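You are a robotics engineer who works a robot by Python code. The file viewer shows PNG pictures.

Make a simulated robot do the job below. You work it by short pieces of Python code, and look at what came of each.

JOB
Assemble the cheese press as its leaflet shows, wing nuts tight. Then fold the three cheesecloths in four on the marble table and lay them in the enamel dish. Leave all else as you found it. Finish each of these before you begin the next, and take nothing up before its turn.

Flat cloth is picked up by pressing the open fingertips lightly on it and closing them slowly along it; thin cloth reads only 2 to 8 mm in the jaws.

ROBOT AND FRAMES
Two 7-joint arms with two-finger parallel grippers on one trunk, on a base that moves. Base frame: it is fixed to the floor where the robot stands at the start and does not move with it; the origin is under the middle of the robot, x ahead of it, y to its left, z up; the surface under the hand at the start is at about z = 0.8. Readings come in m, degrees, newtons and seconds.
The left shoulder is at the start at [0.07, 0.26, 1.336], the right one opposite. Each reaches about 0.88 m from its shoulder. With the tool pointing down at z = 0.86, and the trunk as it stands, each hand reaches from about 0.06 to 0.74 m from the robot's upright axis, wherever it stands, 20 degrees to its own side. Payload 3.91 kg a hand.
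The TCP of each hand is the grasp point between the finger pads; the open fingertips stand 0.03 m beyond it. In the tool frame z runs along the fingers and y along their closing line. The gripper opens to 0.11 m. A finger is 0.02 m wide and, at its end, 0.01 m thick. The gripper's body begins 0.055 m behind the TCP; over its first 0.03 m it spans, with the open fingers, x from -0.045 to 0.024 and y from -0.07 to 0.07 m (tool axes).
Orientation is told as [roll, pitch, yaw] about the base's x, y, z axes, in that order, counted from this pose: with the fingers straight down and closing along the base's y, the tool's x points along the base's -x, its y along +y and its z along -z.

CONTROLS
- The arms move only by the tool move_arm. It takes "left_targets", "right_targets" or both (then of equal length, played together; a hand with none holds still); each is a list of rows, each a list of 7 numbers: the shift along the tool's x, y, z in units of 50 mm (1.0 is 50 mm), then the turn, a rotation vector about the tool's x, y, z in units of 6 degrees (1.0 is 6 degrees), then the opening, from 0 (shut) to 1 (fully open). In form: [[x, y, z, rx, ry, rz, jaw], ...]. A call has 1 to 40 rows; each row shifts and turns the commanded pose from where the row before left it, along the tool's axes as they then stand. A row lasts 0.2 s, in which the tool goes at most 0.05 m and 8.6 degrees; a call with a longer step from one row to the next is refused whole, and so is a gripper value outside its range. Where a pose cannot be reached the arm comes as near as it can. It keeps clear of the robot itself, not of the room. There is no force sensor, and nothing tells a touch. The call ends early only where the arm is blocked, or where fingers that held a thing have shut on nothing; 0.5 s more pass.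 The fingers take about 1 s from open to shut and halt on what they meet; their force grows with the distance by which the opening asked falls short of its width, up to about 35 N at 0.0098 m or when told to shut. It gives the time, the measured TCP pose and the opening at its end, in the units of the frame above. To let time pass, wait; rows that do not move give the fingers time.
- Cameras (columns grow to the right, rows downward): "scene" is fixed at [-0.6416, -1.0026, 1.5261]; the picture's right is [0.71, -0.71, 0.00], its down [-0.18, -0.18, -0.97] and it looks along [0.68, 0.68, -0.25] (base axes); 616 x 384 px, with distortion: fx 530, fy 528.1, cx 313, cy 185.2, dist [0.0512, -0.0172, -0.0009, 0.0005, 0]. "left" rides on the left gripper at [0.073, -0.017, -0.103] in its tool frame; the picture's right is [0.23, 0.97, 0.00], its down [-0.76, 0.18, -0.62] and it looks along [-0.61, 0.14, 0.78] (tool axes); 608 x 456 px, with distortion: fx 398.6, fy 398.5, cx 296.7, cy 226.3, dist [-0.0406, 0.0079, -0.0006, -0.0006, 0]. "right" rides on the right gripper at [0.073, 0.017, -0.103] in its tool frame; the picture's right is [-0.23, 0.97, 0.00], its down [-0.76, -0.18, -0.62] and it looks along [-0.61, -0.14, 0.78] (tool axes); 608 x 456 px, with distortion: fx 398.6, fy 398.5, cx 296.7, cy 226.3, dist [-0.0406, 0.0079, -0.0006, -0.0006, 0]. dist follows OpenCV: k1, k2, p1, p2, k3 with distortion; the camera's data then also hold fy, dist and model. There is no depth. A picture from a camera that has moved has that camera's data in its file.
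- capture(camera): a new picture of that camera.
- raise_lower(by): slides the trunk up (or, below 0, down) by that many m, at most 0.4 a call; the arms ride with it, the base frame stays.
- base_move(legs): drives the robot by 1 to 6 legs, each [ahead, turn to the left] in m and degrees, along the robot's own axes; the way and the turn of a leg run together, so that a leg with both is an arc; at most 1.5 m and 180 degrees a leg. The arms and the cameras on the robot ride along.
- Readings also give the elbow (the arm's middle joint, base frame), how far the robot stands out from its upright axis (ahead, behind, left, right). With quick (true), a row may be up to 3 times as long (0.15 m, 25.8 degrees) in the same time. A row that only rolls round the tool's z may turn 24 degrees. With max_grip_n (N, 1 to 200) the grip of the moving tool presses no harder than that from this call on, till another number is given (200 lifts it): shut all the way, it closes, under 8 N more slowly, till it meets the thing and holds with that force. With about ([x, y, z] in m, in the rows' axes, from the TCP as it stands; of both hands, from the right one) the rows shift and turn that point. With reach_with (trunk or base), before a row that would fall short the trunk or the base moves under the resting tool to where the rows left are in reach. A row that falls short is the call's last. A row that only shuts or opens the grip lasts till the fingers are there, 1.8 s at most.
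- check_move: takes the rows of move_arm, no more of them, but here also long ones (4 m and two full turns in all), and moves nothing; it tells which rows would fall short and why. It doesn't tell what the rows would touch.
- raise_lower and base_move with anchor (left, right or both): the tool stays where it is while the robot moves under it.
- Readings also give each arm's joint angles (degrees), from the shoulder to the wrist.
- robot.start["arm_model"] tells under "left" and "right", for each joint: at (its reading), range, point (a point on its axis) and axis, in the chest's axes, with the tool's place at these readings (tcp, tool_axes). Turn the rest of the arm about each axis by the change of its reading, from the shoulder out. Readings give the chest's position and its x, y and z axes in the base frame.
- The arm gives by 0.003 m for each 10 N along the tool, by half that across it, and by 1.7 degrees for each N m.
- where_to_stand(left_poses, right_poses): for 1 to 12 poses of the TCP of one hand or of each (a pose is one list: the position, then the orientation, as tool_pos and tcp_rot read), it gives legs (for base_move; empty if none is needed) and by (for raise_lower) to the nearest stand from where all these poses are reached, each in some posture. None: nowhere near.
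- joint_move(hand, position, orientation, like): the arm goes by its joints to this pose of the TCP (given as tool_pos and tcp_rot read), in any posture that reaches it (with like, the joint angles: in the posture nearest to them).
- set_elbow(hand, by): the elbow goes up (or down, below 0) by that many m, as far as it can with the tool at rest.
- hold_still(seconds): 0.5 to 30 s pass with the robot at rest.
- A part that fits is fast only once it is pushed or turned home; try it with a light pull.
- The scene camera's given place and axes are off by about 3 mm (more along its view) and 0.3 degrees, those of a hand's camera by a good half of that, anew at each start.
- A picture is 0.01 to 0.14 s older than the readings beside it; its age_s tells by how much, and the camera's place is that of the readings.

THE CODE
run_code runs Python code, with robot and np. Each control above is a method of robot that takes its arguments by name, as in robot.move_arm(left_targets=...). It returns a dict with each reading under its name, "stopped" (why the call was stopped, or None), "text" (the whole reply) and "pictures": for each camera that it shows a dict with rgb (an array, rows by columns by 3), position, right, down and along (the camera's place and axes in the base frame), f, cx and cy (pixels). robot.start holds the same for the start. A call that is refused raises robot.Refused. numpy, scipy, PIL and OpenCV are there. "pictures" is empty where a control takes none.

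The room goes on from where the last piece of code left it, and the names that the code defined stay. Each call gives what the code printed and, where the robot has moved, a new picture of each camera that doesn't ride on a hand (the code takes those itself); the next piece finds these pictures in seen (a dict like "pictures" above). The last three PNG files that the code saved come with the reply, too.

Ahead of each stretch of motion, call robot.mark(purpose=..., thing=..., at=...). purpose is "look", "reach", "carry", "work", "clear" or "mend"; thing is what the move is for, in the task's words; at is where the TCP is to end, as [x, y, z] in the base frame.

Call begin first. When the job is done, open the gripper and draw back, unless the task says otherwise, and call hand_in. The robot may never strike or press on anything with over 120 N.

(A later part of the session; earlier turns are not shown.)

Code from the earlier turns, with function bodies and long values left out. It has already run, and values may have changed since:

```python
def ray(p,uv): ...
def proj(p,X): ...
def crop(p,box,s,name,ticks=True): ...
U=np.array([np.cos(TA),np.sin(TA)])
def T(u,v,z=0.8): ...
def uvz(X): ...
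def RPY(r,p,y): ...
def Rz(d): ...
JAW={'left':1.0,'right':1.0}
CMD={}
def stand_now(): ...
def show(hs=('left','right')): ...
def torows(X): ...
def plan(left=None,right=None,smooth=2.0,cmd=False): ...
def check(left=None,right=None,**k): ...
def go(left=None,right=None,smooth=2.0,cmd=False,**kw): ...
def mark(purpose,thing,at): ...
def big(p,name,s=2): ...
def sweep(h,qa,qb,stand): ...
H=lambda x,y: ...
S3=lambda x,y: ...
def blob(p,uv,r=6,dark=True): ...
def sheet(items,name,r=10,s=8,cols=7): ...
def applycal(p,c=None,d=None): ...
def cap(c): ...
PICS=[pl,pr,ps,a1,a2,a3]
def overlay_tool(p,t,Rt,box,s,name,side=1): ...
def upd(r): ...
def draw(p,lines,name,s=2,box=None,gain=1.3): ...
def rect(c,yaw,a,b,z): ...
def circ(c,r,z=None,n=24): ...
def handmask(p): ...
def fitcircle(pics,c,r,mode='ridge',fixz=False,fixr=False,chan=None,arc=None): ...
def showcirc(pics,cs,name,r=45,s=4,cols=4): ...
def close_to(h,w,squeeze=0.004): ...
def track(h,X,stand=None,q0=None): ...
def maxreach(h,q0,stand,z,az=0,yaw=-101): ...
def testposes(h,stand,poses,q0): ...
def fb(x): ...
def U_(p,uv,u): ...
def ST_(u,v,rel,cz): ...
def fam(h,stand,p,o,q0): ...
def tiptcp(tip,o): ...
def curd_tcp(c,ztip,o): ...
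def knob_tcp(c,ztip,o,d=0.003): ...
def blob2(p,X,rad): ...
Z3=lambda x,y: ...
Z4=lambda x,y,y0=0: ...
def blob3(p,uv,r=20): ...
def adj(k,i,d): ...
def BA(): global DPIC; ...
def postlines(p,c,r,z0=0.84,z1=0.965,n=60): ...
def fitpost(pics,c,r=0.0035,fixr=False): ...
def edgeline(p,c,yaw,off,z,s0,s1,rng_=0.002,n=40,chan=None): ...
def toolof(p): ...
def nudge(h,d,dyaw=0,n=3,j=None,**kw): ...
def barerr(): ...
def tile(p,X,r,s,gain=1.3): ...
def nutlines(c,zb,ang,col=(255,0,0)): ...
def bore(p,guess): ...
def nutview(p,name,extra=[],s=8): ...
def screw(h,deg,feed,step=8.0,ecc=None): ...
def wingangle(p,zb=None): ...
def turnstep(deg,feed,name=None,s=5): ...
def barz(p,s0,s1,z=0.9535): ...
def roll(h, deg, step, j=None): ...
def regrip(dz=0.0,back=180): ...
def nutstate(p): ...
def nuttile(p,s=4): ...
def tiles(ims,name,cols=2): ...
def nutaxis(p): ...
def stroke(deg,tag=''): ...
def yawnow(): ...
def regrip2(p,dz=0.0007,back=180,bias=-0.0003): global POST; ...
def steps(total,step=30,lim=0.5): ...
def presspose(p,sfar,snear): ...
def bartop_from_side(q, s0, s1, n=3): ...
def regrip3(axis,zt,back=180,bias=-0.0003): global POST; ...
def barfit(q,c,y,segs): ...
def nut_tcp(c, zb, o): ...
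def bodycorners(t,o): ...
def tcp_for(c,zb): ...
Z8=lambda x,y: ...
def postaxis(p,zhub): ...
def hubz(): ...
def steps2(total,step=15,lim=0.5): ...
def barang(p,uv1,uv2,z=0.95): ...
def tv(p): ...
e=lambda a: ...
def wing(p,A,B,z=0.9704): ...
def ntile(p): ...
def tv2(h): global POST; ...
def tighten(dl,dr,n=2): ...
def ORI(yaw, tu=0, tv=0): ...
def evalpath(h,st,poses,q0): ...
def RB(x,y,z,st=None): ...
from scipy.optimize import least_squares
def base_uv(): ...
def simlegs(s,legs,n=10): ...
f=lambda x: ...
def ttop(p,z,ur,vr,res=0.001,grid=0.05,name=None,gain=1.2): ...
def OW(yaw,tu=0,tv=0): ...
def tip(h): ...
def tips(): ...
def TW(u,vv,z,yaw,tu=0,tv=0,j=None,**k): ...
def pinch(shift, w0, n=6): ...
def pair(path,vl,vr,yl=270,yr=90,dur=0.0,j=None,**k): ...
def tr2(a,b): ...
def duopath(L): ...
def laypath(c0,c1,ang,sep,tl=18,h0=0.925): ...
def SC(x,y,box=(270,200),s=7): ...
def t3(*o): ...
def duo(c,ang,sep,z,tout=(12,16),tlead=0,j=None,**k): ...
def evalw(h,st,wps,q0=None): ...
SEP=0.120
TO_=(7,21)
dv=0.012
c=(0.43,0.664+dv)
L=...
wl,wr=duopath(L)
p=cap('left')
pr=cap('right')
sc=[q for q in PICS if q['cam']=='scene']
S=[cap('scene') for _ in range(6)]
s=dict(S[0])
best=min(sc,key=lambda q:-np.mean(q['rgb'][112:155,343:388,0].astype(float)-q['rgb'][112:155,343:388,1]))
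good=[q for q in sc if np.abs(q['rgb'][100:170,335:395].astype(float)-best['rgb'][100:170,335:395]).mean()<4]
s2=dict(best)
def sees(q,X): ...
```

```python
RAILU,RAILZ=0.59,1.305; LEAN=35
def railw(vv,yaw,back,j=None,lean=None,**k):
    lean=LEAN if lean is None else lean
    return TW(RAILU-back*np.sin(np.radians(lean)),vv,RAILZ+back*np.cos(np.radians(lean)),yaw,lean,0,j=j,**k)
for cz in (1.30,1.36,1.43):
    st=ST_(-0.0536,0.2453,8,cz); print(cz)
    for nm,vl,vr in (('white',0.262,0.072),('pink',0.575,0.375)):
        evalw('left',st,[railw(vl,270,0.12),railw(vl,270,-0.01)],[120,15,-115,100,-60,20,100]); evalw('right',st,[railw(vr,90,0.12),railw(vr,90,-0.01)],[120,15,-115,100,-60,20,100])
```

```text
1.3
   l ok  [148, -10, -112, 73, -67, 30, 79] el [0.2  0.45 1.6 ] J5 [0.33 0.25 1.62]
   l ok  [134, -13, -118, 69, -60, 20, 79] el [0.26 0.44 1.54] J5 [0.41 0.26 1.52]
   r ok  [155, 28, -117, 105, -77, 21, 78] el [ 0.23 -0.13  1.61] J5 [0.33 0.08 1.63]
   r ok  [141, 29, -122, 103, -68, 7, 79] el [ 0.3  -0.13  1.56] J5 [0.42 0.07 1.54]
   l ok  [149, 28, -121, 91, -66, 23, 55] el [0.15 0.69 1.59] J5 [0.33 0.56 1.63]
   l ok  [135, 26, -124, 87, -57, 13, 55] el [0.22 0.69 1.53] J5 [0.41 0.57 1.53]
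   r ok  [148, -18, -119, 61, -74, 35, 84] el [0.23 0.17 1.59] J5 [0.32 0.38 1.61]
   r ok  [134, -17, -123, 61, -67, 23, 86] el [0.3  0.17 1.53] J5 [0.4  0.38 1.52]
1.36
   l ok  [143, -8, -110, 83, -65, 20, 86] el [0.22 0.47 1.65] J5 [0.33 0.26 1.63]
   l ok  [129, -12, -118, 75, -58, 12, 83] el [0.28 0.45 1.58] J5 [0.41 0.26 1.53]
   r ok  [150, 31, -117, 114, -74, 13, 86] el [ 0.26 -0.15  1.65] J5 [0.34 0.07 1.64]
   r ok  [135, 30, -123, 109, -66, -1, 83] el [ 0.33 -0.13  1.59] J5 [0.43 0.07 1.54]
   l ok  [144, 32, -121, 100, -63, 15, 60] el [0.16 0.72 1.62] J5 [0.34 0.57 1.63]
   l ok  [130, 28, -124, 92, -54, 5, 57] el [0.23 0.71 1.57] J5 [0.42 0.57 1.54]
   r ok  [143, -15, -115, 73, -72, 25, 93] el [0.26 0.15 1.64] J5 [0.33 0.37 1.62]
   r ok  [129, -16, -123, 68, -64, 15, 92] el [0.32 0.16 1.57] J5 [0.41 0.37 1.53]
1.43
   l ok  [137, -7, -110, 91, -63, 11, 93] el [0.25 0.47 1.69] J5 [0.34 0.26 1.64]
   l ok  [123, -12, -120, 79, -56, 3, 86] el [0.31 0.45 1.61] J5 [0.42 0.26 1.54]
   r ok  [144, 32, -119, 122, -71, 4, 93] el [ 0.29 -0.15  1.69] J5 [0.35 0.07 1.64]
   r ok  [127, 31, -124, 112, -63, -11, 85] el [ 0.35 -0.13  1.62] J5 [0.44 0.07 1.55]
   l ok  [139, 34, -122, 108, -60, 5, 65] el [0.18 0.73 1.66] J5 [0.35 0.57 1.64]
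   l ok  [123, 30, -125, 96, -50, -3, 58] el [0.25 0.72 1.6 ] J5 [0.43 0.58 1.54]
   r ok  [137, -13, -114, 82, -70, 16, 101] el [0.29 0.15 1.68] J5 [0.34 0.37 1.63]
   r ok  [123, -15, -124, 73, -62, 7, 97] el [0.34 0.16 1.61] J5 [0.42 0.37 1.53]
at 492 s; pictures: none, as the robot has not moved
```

```python
LEAN=42
for cz in (1.155,1.22):
    st=ST_(-0.0536,0.2453,8,cz); print(cz)
    for nm,vl,vr in (('white',0.262,0.072),('pink',0.575,0.375)):
        evalw('left',st,[railw(vl,270,0.14),railw(vl,270,-0.01)],[140,15,-115,100,-60,20,100]); evalw('right',st,[railw(vr,90,0.14),railw(vr,90,-0.01)],[140,15,-115,100,-60,20,100])
    print(' lay')
    evalw('left',st,[TW(0.30,0.36,1.1,270,10),TW(0.285,0.36,0.95,270,0),TW(0.43,0.36,0.815,270,-15)],[120,15,-115,100,-60,20,100])
    evalw('right',st,[TW(0.30,0.16,1.1,90,10),TW(0.285,0.16,0.95,90,0),TW(0.43,0.16,0.815,90,-15)],[120,15,-115,100,-60,20,100])
    print(' fold')
    wl,wr=duopath([duo((0.365,0.26),0,0.13,0.80,(8,20)),duo((0.365,0.26),0,0.13,0.94,(8,20)),duo((0.365,0.40),0,0.13,0.815,(8,20),-15),duo((0.365,0.32),0,0.13,0.94,(8,20)),duo((0.365,0.18),0,0.13,0.815,(8,20),10)])
    evalw('left',st,wl,[110,0,-115,90,-60,30,0]); evalw('right',st,wr,[110,0,-115,120,-60,0,40])
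```

```text
1.155
   l ok  [161, -17, -124, 51, -66, 51, 67] el [0.13 0.4  1.49] J5 [0.28 0.24 1.57]
   l ok  [145, -17, -123, 53, -61, 34, 70] el [0.21 0.41 1.44] J5 [0.38 0.25 1.48]
   r 0.004 [167, 20, -121, 84, -81, 32, 62] el [ 0.16 -0.09  1.51] J5 [0.28 0.09 1.6 ]
   r ok  [153, 24, -123, 90, -71, 17, 69] el [ 0.25 -0.11  1.46] J5 [0.38 0.08 1.5 ]
   l ok  [162, 20, -129, 73, -67, 38, 46] el [0.09 0.64 1.5 ] J5 [0.28 0.54 1.59]
   l ok  [147, 21, -128, 75, -57, 25, 50] el [0.18 0.65 1.45] J5 [0.38 0.55 1.5 ]
   r 0.026 [167, -20, -139, 60, -49, 56, 92] el [0.13 0.16 1.49] J5 [0.27 0.34 1.55]
   r 0.01 [143, -20, -124, 45, -72, 31, 72] el [0.25 0.18 1.42] J5 [0.37 0.37 1.48]
 lay
   l ok  [141, 13, -97, 128, -64, 32, 113] el [0.21 0.6  1.45] J5 [0.21 0.38 1.37]
   l ok  [122, 7, -107, 132, -60, 16, 116] el [0.3  0.58 1.35] J5 [0.27 0.37 1.24]
   l ok  [102, -3, -125, 80, -60, 32, 75] el [0.35 0.52 1.22] J5 [0.47 0.35 1.1 ]
   r ok  [145, 21, -96, 139, -64, 35, 131] el [ 0.28 -0.08  1.45] J5 [0.22 0.13 1.37]
   r 0.008 [147, -2, -144, 141, -17, 12, 127] el [0.27 0.06 1.46] J5 [0.28 0.16 1.25]
   r ok  [112, 9, -144, 101, -36, 28, 97] el [0.41 0.01 1.28] J5 [0.47 0.16 1.1 ]
 fold
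   l ok  [100, -14, -123, 76, -58, 26, -6] el [0.35 0.44 1.2 ] J5 [0.44 0.26 1.09]
   l ok  [115, -12, -116, 80, -65, 38, -6] el [0.33 0.46 1.3 ] J5 [0.42 0.26 1.23]
   l ok  [100, 16, -120, 95, -50, 20, -18] el [0.33 0.64 1.2 ] J5 [0.45 0.47 1.1 ]
   l ok  [115, -3, -115, 87, -65, 34, -8] el [0.33 0.51 1.3 ] J5 [0.43 0.31 1.23]
   l 0.043 [91, -20, -102, 64, -81, 10, -14] el [0.34 0.4  1.15] J5 [0.43 0.19 1.11]
   r ok  [105, -20, -124, 131, -69, -21, 65] el [0.37 0.2  1.23] J5 [0.21 0.29 1.08]
   r ok  [125, -11, -105, 138, -68, 0, 64] el [0.34 0.14 1.36] J5 [0.2  0.26 1.22]
   r 0.063 [95, -20, -105, 100, -81, -6, 37] el [0.37 0.2  1.18] J5 [0.26 0.4  1.11]
   r ok  [117, -15, -97, 126, -81, 3, 58] el [0.35 0.17 1.31] J5 [0.2  0.32 1.22]
   r 0.028 [115, -14, -144, 141, -38, -37, 52] el [0.37 0.15 1.28] J5 [0.26 0.2  1.08]
1.22
   l ok  [158, -10, -114, 71, -65, 35, 78] el [0.14 0.44 1.56] J5 [0.27 0.25 1.59]
   l ok  [142, -13, -120, 67, -57, 22, 79] el [0.23 0.43 1.5 ] J5 [0.38 0.26 1.49]
   r ok  [166, 25, -121, 101, -75, 26, 76] el [ 0.17 -0.12  1.56] J5 [0.28 0.08 1.6 ]
   r ok  [150, 26, -126, 101, -65, 10, 77] el [ 0.26 -0.12  1.52] J5 [0.39 0.07 1.51]
   l ok  [159, 27, -125, 89, -64, 27, 55] el [0.1  0.68 1.54] J5 [0.28 0.55 1.6 ]
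   l ok  [143, 25, -127, 86, -54, 15, 56] el [0.19 0.68 1.49] J5 [0.39 0.56 1.51]
   r 0.002 [154, -20, -116, 53, -81, 36, 75] el [0.19 0.17 1.53] J5 [0.27 0.38 1.59]
   r ok  [138, -18, -120, 55, -72, 22, 80] el [0.27 0.17 1.47] J5 [0.38 0.38 1.5 ]
 lay
   l ok  [134, 10, -101, 134, -62, 21, 118] el [0.25 0.59 1.48] J5 [0.23 0.37 1.38]
   l ok  [114, 4, -113, 131, -59, 5, 116] el [0.33 0.56 1.36] J5 [0.28 0.36 1.25]
   l ok  [94, -5, -129, 75, -58, 28, 73] el [0.36 0.51 1.23] J5 [0.47 0.35 1.1 ]
   r 0.01 [167, -3, -144, 141, -13, 21, 128] el [0.15 0.05 1.58] J5 [0.24 0.15 1.39]
   r 0.005 [134, -4, -144, 141, -23, -1, 128] el [0.33 0.08 1.46] J5 [0.29 0.17 1.25]
   r ok  [103, 8, -144, 96, -36, 23, 94] el [0.43 0.01 1.28] J5 [0.48 0.16 1.1 ]
 fold
   l ok  [93, -17, -128, 69, -55, 23, -8] el [0.35 0.43 1.22] J5 [0.44 0.26 1.09]
   l ok  [108, -13, -118, 79, -62, 31, -5] el [0.34 0.45 1.32] J5 [0.43 0.26 1.23]
   l ok  [94, 14, -124, 90, -45, 17, -21] el [0.34 0.63 1.23] J5 [0.45 0.47 1.1 ]
   l ok  [109, -4, -119, 87, -62, 28, -7] el [0.34 0.51 1.33] J5 [0.43 0.32 1.23]
   l 0.046 [80, -20, -100, 58, -81, -1, -19] el [0.34 0.4  1.16] J5 [0.44 0.2  1.11]
   r ok  [94, -20, -130, 123, -71, -29, 61] el [0.38 0.2  1.22] J5 [0.22 0.29 1.08]
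   r ok  [114, -15, -111, 136, -73, -11, 66] el [0.36 0.17 1.36] J5 [0.2  0.27 1.22]
   r 0.063 [84, -20, -109, 94, -81, -16, 32] el [0.37 0.2  1.17] J5 [0.27 0.4  1.1 ]
   r ok  [108, -18, -105, 124, -81, -7, 60] el [0.36 0.19 1.32] J5 [0.2  0.33 1.22]
   r ok  [93, -8, -138, 141, -69, -52, 66] el [0.41 0.12 1.22] J5 [0.23 0.19 1.08]
at 492 s; pictures: none, as the robot has not moved
```

```python
def relw(w,stF,stN=None):
    # a waypoint meant for stand stF, as it has to be commanded at the present stand
    stN=stN or stand_now(); da=stN[2]-stF[2]; Q=Rz(da)
    pp=Q@(np.array(w['p'])-[stF[0],stF[1],stF[3]])+[stN[0],stN[1],stN[3]]
    w=dict(w); w['p']=pp; w['o']=np.array(w['o'])+[0,0,da]; return w
LEAN=38; b=base_uv(); stF=ST_(b[0],b[1],8,1.30)
wlF=TW(0.45,0.262,1.37,270,45,0,j=0.55); wrF=TW(0.45,0.072,1.37,90,45,0,j=0.55)
a=relw(wlF,stF); c=relw(wrF,stF); print(uvz(a['p']),a['o'],uvz(c['p']),c['o'])
wl=[TW(0.38,0.66,1.07,285,10,5,j=0.55),a]; wr=[TW(0.42,0.48,1.06,215,15,15,j=0.55),c]
ok=check(left=wl,right=wr,cmd=True)
X=plan(wl,wr,cmd=True)
for h in X:
    tr=track(h,X[h][::4])
    print(h,[(uvz(pts[3]).round(2).tolist()) for q,e_,pts in tr]); print('   tips',[uvz(x[:3]+0.03*RPY(*x[3:6])[:,2]).round(2).tolist() for x in X[h][::4]])
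    print('   maxu body',max(bodycorners(x[:3],x[3:6])[:,0].max() for x in X[h]),'maxv',max(bodycorners(x[:3],x[3:6])[:,1].max() for x in X[h]))
```

```text
[0.3589 0.5002 1.2451] [ 45.    0.  284.9] [0.4536 0.3355 1.2451] [-45.    0.  104.9]
24 rows: every row is in reach
left [[0.11, 0.75, 1.24], [0.1, 0.75, 1.27], [0.1, 0.72, 1.32], [0.09, 0.7, 1.35], [0.08, 0.69, 1.38], [0.07, 0.65, 1.42], [0.06, 0.6, 1.45]]
   tips [[0.41, 0.74, 0.93], [0.4, 0.71, 0.97], [0.39, 0.68, 1.03], [0.38, 0.64, 1.09], [0.38, 0.59, 1.14], [0.38, 0.55, 1.19], [0.38, 0.51, 1.22]]
   maxu body 0.4662 maxv 0.8597
right [[0.45, 0.29, 1.29], [0.46, 0.26, 1.32], [0.46, 0.22, 1.36], [0.46, 0.16, 1.38], [0.46, 0.09, 1.39], [0.45, 0.05, 1.41], [0.4, 0.03, 1.45]]
   tips [[0.43, 0.6, 0.93], [0.42, 0.56, 0.98], [0.42, 0.5, 1.04], [0.43, 0.46, 1.09], [0.44, 0.42, 1.14], [0.46, 0.38, 1.19], [0.47, 0.35, 1.22]]
   maxu body 0.5134 maxv 0.6542
at 492 s; pictures: scene
```

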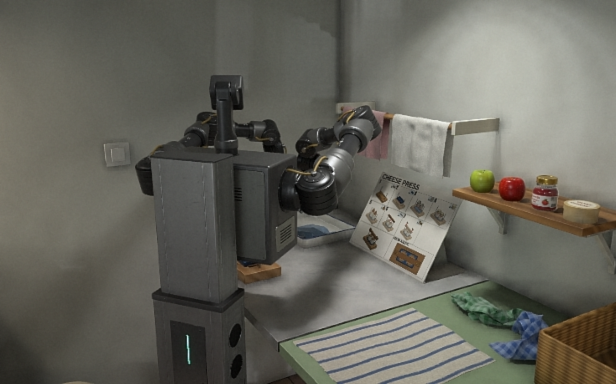

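```python
mark('reach','white cheesecloth',T(0.575,0.262,1.325))
go(left=wl,right=wr,cmd=True)
r=upd(robot.raise_lower(by=0.146)); print(r['stopped'])
r=upd(robot.base_move(legs=[[0,-30]])); CMD.clear(); print(r['stopped'],base_uv()); tips(); show()
p=cap('left'); pr=cap('right'); big(p,'l.png'); big(pr,'r.png')
```

```text
None
None [-0.0516  0.2432  8.1   ]
tips L [0.4507 0.2626 1.3702] R [0.451  0.0721 1.3707] w 0.0592 0.0585
t 502.2 stopped None base [0.1631, 0.1633, -6.9] chest z 1.3004
  left [0.6328 0.0576 1.3914] [  45.1   -0.2 -105.1] w 0.0592 q [148.8  -3.3 -99.1 103.  -71.4   9.6 101.7] elbow uvz [0.19 0.49 1.62]
  right [ 0.5837 -0.1266  1.3918] [-45.2  -0.1  75.1] w 0.0585 q [ 160.9   32.3 -112.6  133.3  -74.9   11.2  103.3] elbow uvz [ 0.2  -0.16  1.61]
at 502 s; pictures: scene, l.png, r.png
```

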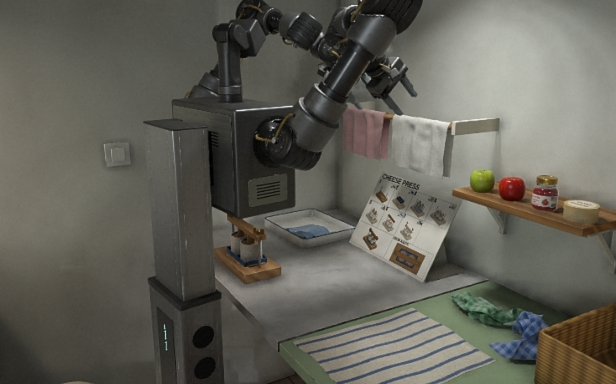

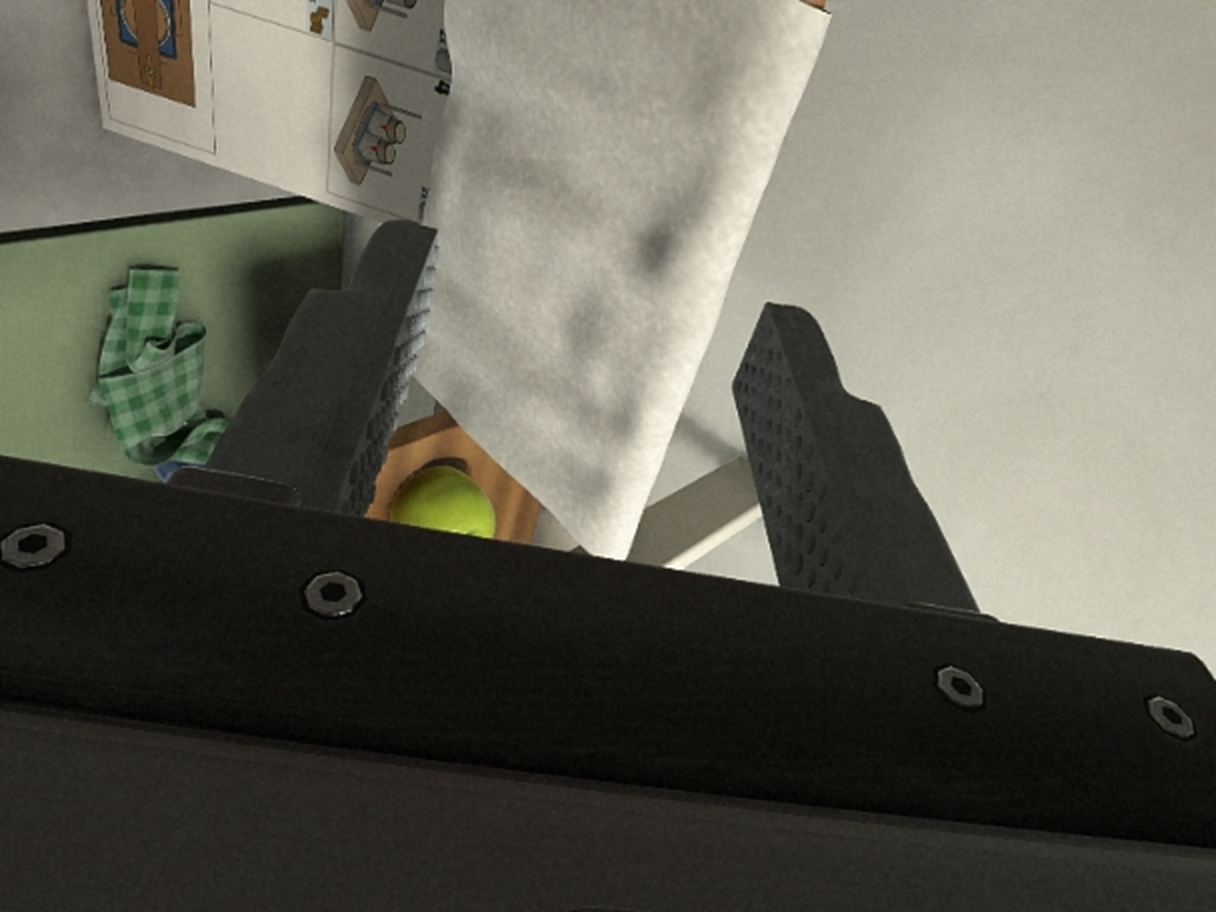

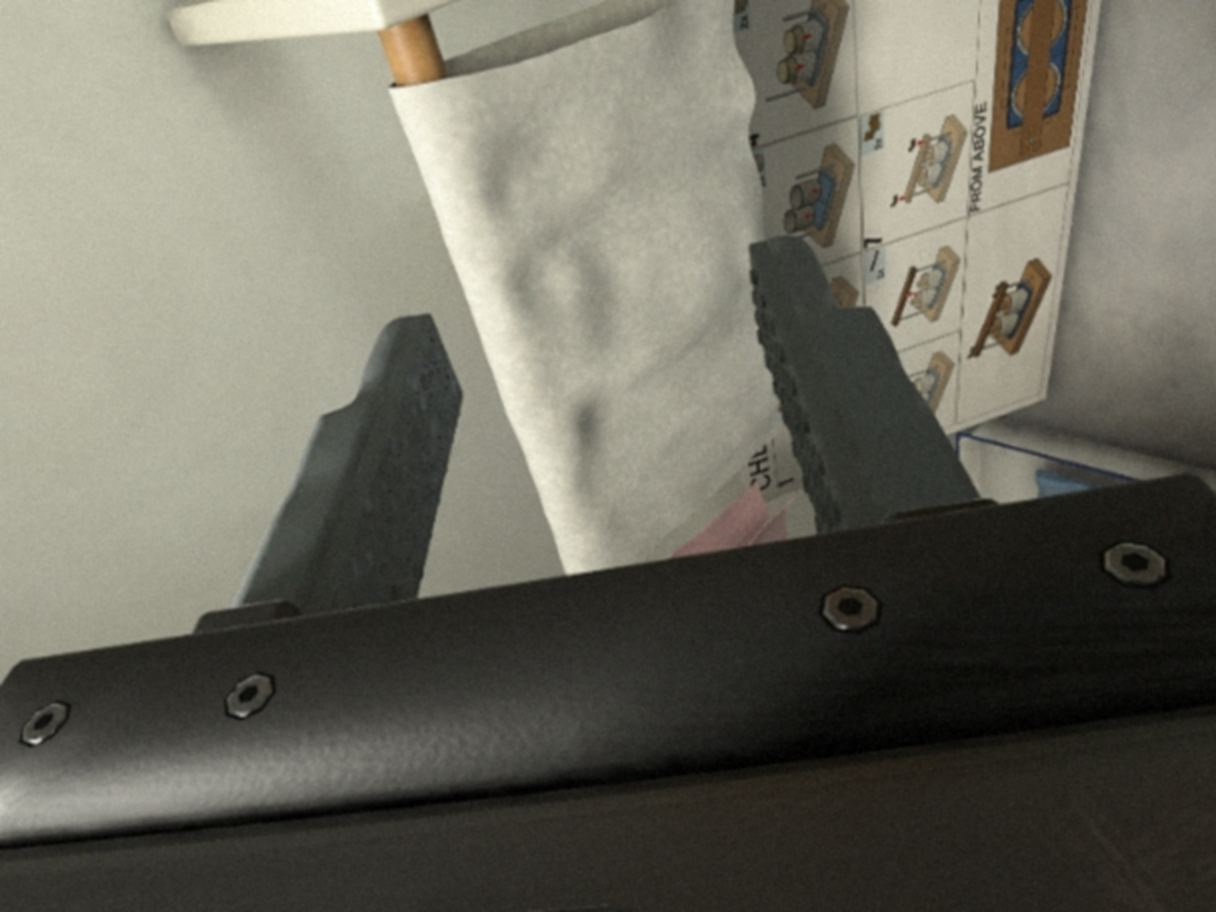

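```python
def linedist(q,uv,u0,z0):
    # signed distance of the sight ray from the axis (u0,z0), seen along v
    d=ray(q,uv); o=uvz(q['position']); du,dz=d[:2]@U,d[2]; n=np.array([-dz,du])/np.hypot(du,dz); return (np.array([u0,z0])-o[[0,2]])@n
obs=[(pr,H(381,33),1),(pr,H(397,83),1),(pr,H(430,18),-1),(pr,H(445,76),-1),(s,(388.5,112.6),1),(s,(388.5,118.4),-1)]
f=lambda x:[abs(linedist(q,uv,x[0],x[1]))-x[2] for q,uv,sg in obs]
r=least_squares(f,[0.59,1.305,0.01]); print(r.x,np.round(r.fun,4))
RAILU,RAILZ,RR=r.x
def hitu(q,uv,u0): d=ray(q,uv); o=np.array(q['position']); t=(u0-uvz(o)[0])/(d[:2]@U); return uvz(o+t*d)
print('right edge',hitu(pr,H(445,78),RAILU-0.012),hitu(pr,H(391,88),RAILU),hitu(pr,H(668,5),RAILU-0.015))
print('left edge',hitu(p,H(829,14),RAILU),hitu(p,H(800,0),RAILU-0.008))
print('scene',hitu(s,(442,178),RAILU-0.015),hitu(s,(449.3,176.8),RAILU+0.015),hitu(s,(391,163),RAILU-0.015))
crop(pr,(170,0,350,70),6,'r.png')
```

```text
[0.58975306 1.30696428 0.00842854] [-0.0009 -0.0003  0.0001 -0.0011  0.0011  0.001 ]
right edge [0.5778 0.0506 1.3061] [0.5898 0.0493 1.3189] [0.5748 0.0587 1.203 ]
left edge [0.5898 0.3062 1.3195] [0.5818 0.3077 1.313 ]
scene [0.5747 0.0449 1.1514] [0.6047 0.0458 1.1512] [0.5747 0.287  1.1525]
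at 502 s; pictures: r.png
```

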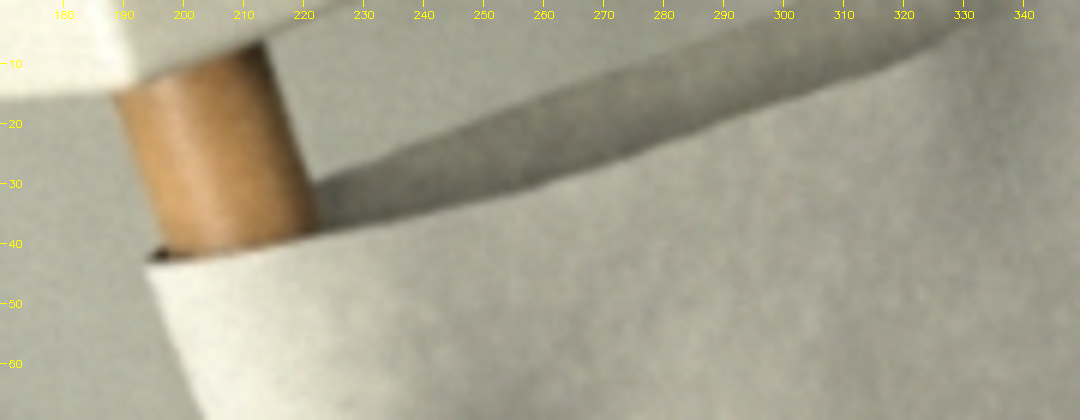

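```python
RAILU,RAILZ=0.5898,1.307; LEAN=36; VL,VR=0.283,0.074
mark('reach','white cheesecloth',T(0.578,VL,1.323))
wl=[railw(VL,270,0.075,j=0.52),railw(VL,270,0.03,j=0.52,v=0.02)]; wr=[railw(VR,90,0.075,j=0.52),railw(VR,90,0.03,j=0.52,v=0.02)]
if check(left=wl,right=wr):
    go(left=wl,right=wr); tips(); show()
p=cap('left'); pr=cap('right')
def raillines(v0,v1,r=0.008):
    return [([T(RAILU+r*np.cos(a),v,RAILZ+r*np.sin(a)) for a in np.linspace(0,2*np.pi,24)],(255,0,0)) for v in (v0,v1)]
draw(p,raillines(0.307,0.345),'l.png',s=2,gain=1.0); draw(pr,raillines(0.05,0.034),'r.png',s=2,gain=1.0);
```

```text
7 rows: every row is in reach
tips L [0.5717 0.2822 1.331 ] R [0.5717 0.073  1.3317] w 0.0592 0.0585
t 504.0 stopped None base [0.1631, 0.1633, -6.9] chest z 1.3001
  left [0.7582 0.0442 1.3553] [  36.    -0.1 -105. ] w 0.0592 q [ 136.3   -7.3 -110.3   74.6  -66.7   16.3   77.4] elbow uvz [0.25 0.47 1.56]
  right [ 0.704  -0.158   1.3559] [-36.1  -0.2  75.1] w 0.0585 q [ 145.6   29.7 -119.9  106.7  -70.8    9.6   80.6] elbow uvz [ 0.28 -0.14  1.57]
at 504 s; pictures: scene, l.png, r.png
```

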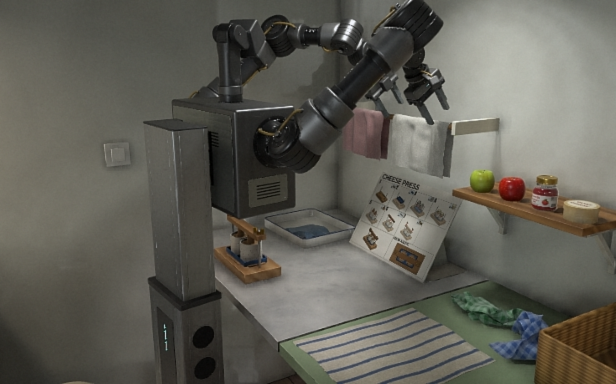

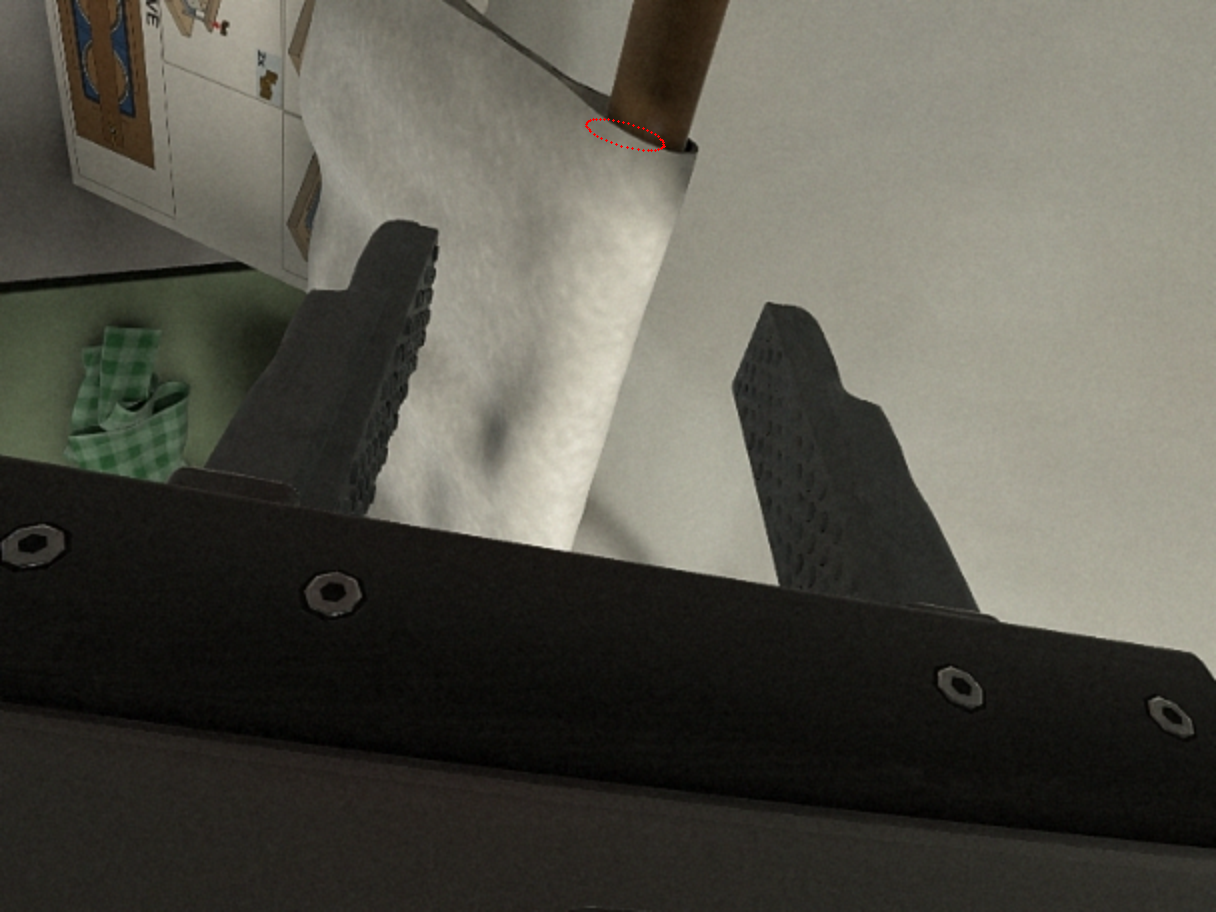

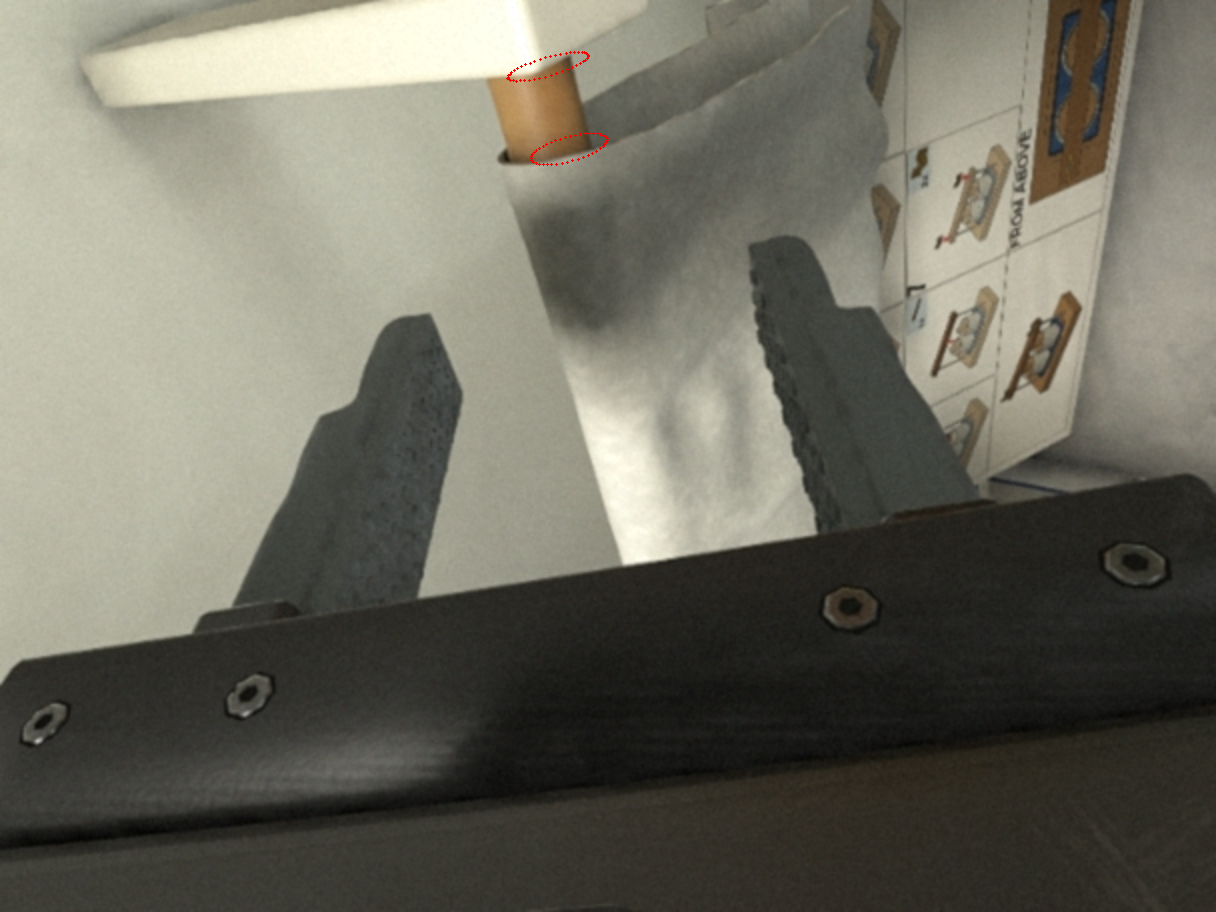

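```python
pr_far=[q for q in PICS if q['cam']=='right'][-2]
obs=[(pr_far,H(381,33),1),(pr_far,H(397,83),1),(pr_far,H(430,18),1),(pr_far,H(445,76),1),
     (pr,H(489,82),1),(pr,H(509,158),1),(pr,H(570,60),1),(pr,H(591,148),1),
     (p,H(634,2),1),(p,H(609,112),1),(p,H(728,2),1),(p,H(687,145),1),(s,(388.5,112.6),0.3),(s,(388.5,118.4),0.3)]
f=lambda x:[w_*(abs(linedist(q,uv,x[0],x[1]))-x[2]) for q,uv,w_ in obs]
r=least_squares(f,[0.593,1.309,0.008]); print(r.x,np.round(r.fun,4))
RAILU,RAILZ,RR=r.x
print('right edge',hitu(pr,H(591,150),RAILU-0.010),hitu(pr,H(498,160),RAILU+0.008),'left edge',hitu(p,H(609,116),RAILU-0.010),hitu(p,H(697,150),RAILU+0.008))
```

```text
[0.60075405 1.30086979 0.0086061 ] [-0.0011 -0.0005  0.0006 -0.0006 -0.0002  0.0003  0.0001  0.0002  0.0001
 -0.0002  0.0003  0.0007  0.0015 -0.0009]
right edge [0.5908 0.0535 1.2992] [0.6088 0.0518 1.3089] left edge [0.5908 0.3079 1.2999] [0.6088 0.3047 1.3094]
at 504 s; pictures: none, as the robot has not moved
```

```python
VL,VR=0.283,0.076
wl=[railw(VL,270,0.018,j=0.52,v=0.012),railw(VL,270,-0.009,j=0.52,v=0.010)]; wr=[railw(VR,90,0.018,j=0.52,v=0.012),railw(VR,90,-0.009,j=0.52,v=0.010)]
mark('reach','white cheesecloth',wl[-1]['p'])
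if check(left=wl,right=wr,cmd=True):
    go(left=wl,right=wr,cmd=True); tips()
p=cap('left'); pr=cap('right')
draw(p,raillines(0.307,0.33,RR),'l.png',s=2,gain=1.0); draw(pr,raillines(0.052,0.036,RR),'r.png',s=2,gain=1.0); s=cap('scene'); crop(s,(370,70,480,190),8,'s.png',False)
```

```text
7 rows: every row is in reach
tips L [0.6057 0.2816 1.2939] R [0.6053 0.0748 1.2935] w 0.0592 0.0585
at 506 s; pictures: scene, l.png, r.png, s.png
```

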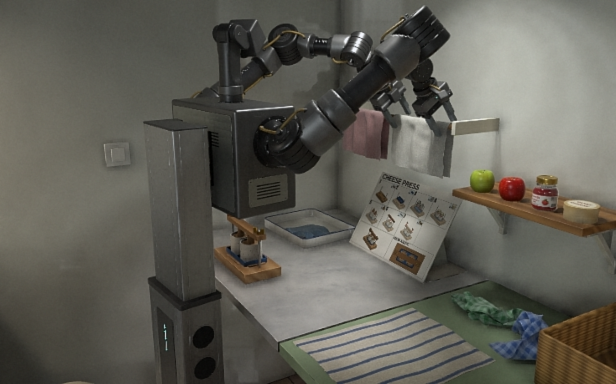

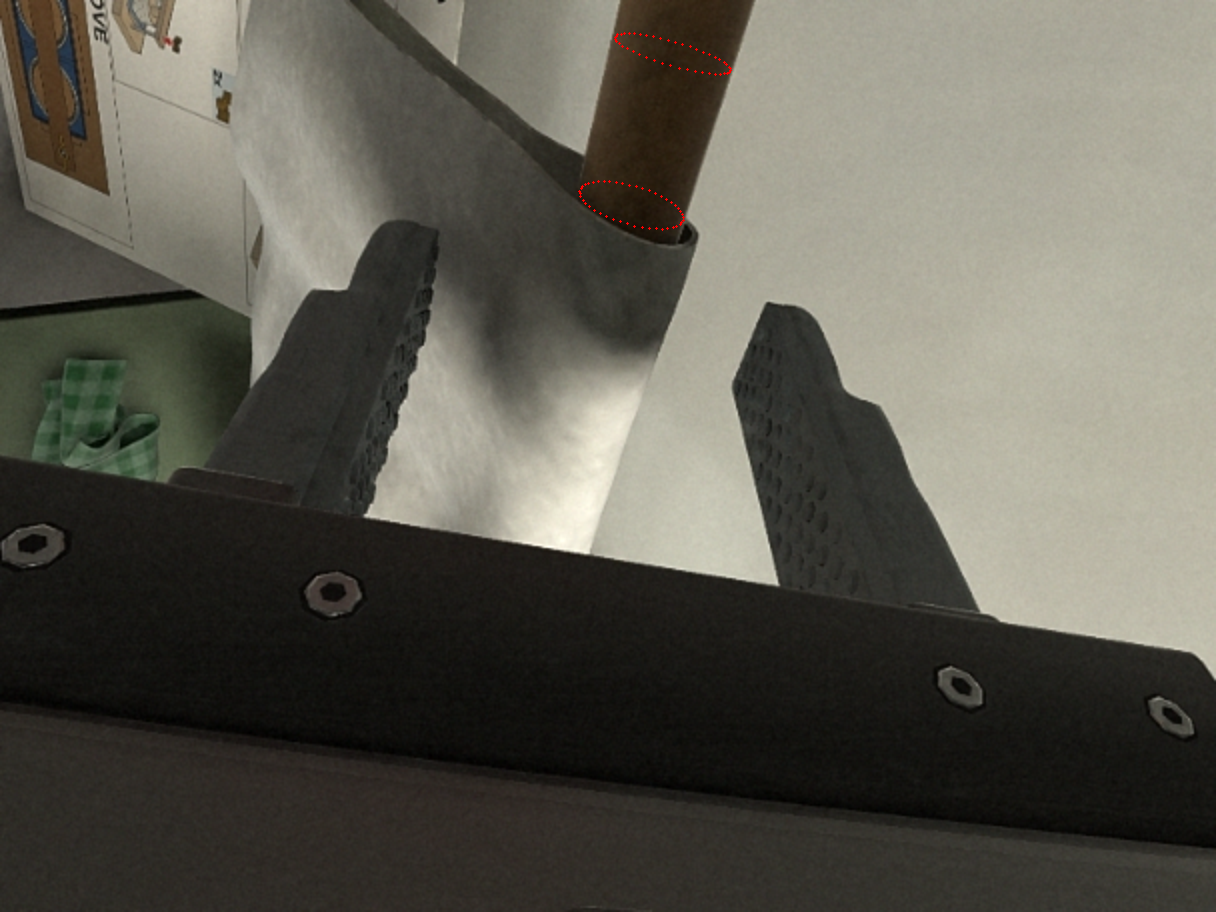

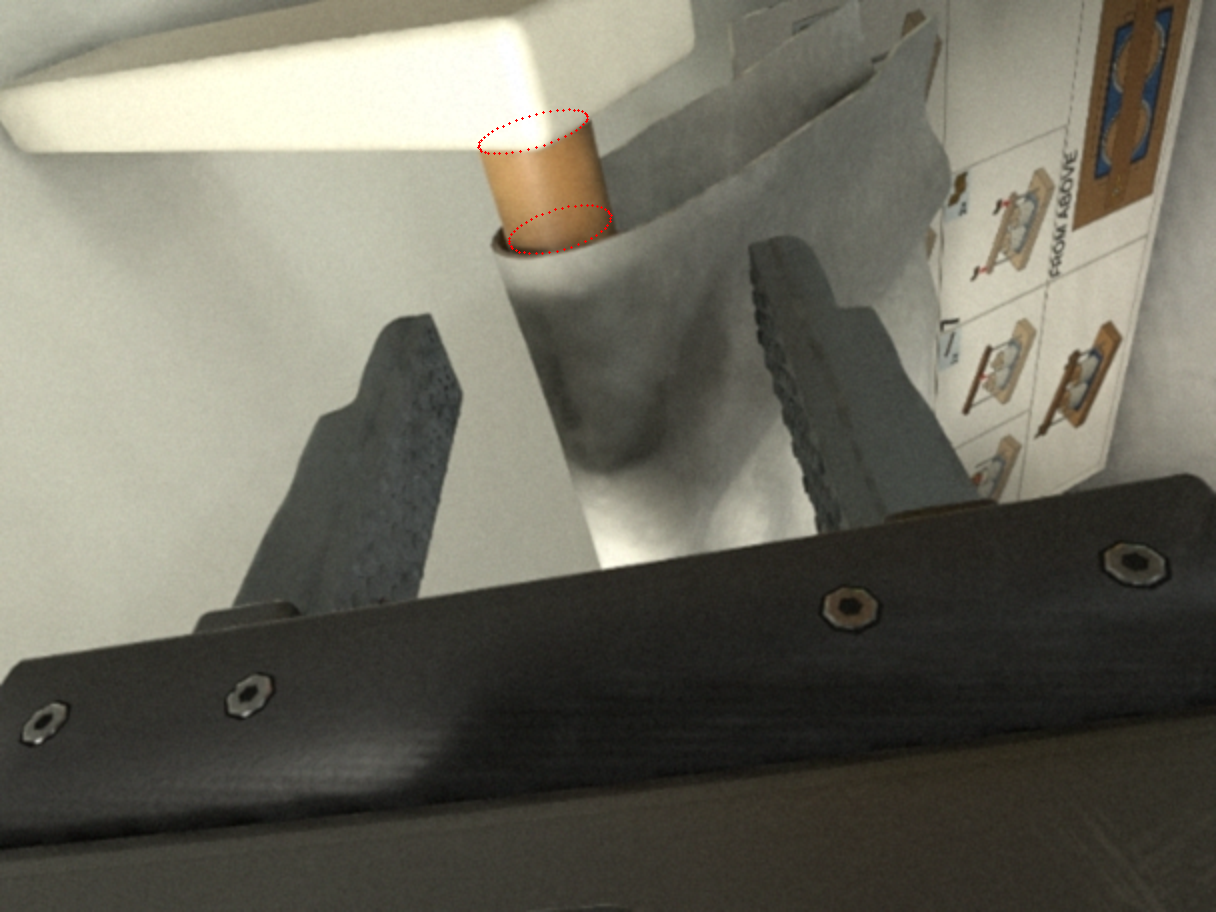

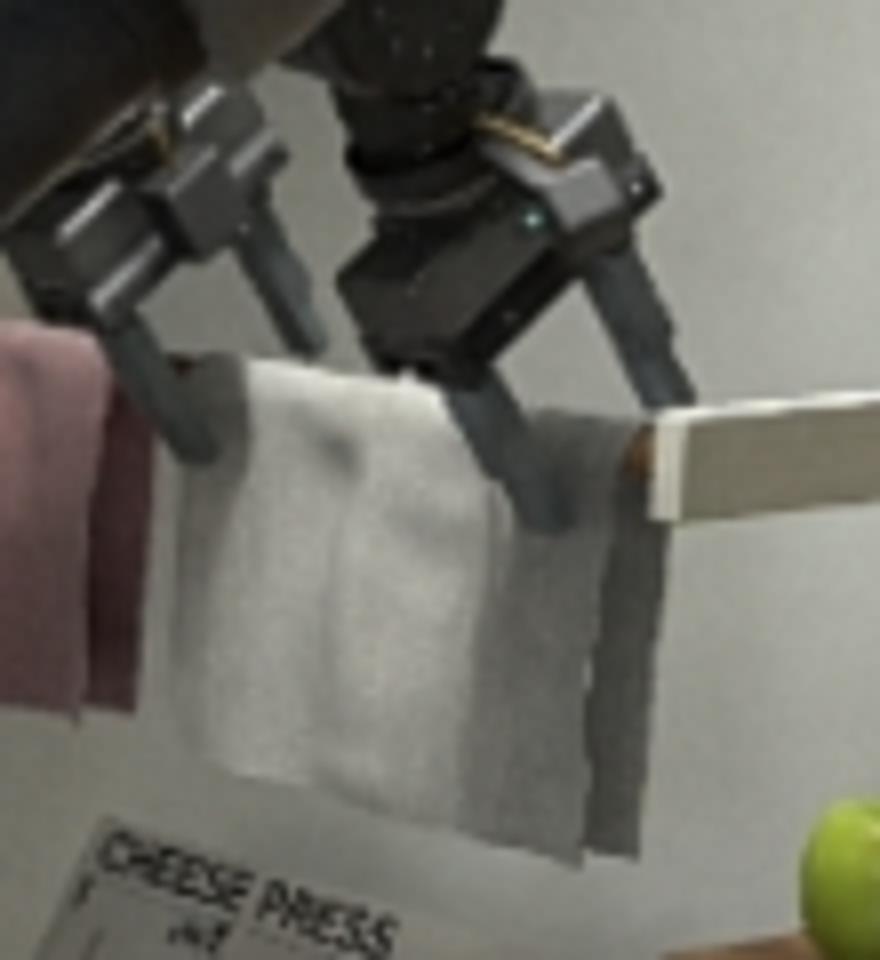

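```python
mark('work','white cheesecloth',railw(VL,270,0.03)['p'])
rows=[[0,0,0,0,0,0,j] for j in (0.40,0.28,0.0)]
r=upd(robot.move_arm(left_targets=rows,right_targets=rows,max_grip_n=12)); JAW['left']=JAW['right']=0; print(r['stopped']); tips()
p0=cap('left'); pr0=cap('right')
rows=[[0,0,-0.003/0.05,0,0,0,0]]*8
r=upd(robot.move_arm(left_targets=rows,right_targets=rows)); print(r['stopped']); tips(); CMD.clear()
p=cap('left'); pr=cap('right'); big(p,'l.png'); big(pr,'r.png'); tiles([p0['rgb'],pr0['rgb']],'s.png')
```

```text
None
tips L [0.6056 0.2821 1.2943] R [0.6057 0.0751 1.294 ] w 0.0211 0.0207
stopped in row 8 (left hand): the held thing left the tool; the commanded pose is now the measured one
tips L [0.5928 0.2825 1.312 ] R [0.5923 0.0752 1.3116] w 0.0 0.0
at 512 s; pictures: scene, l.png, r.png, s.png
```

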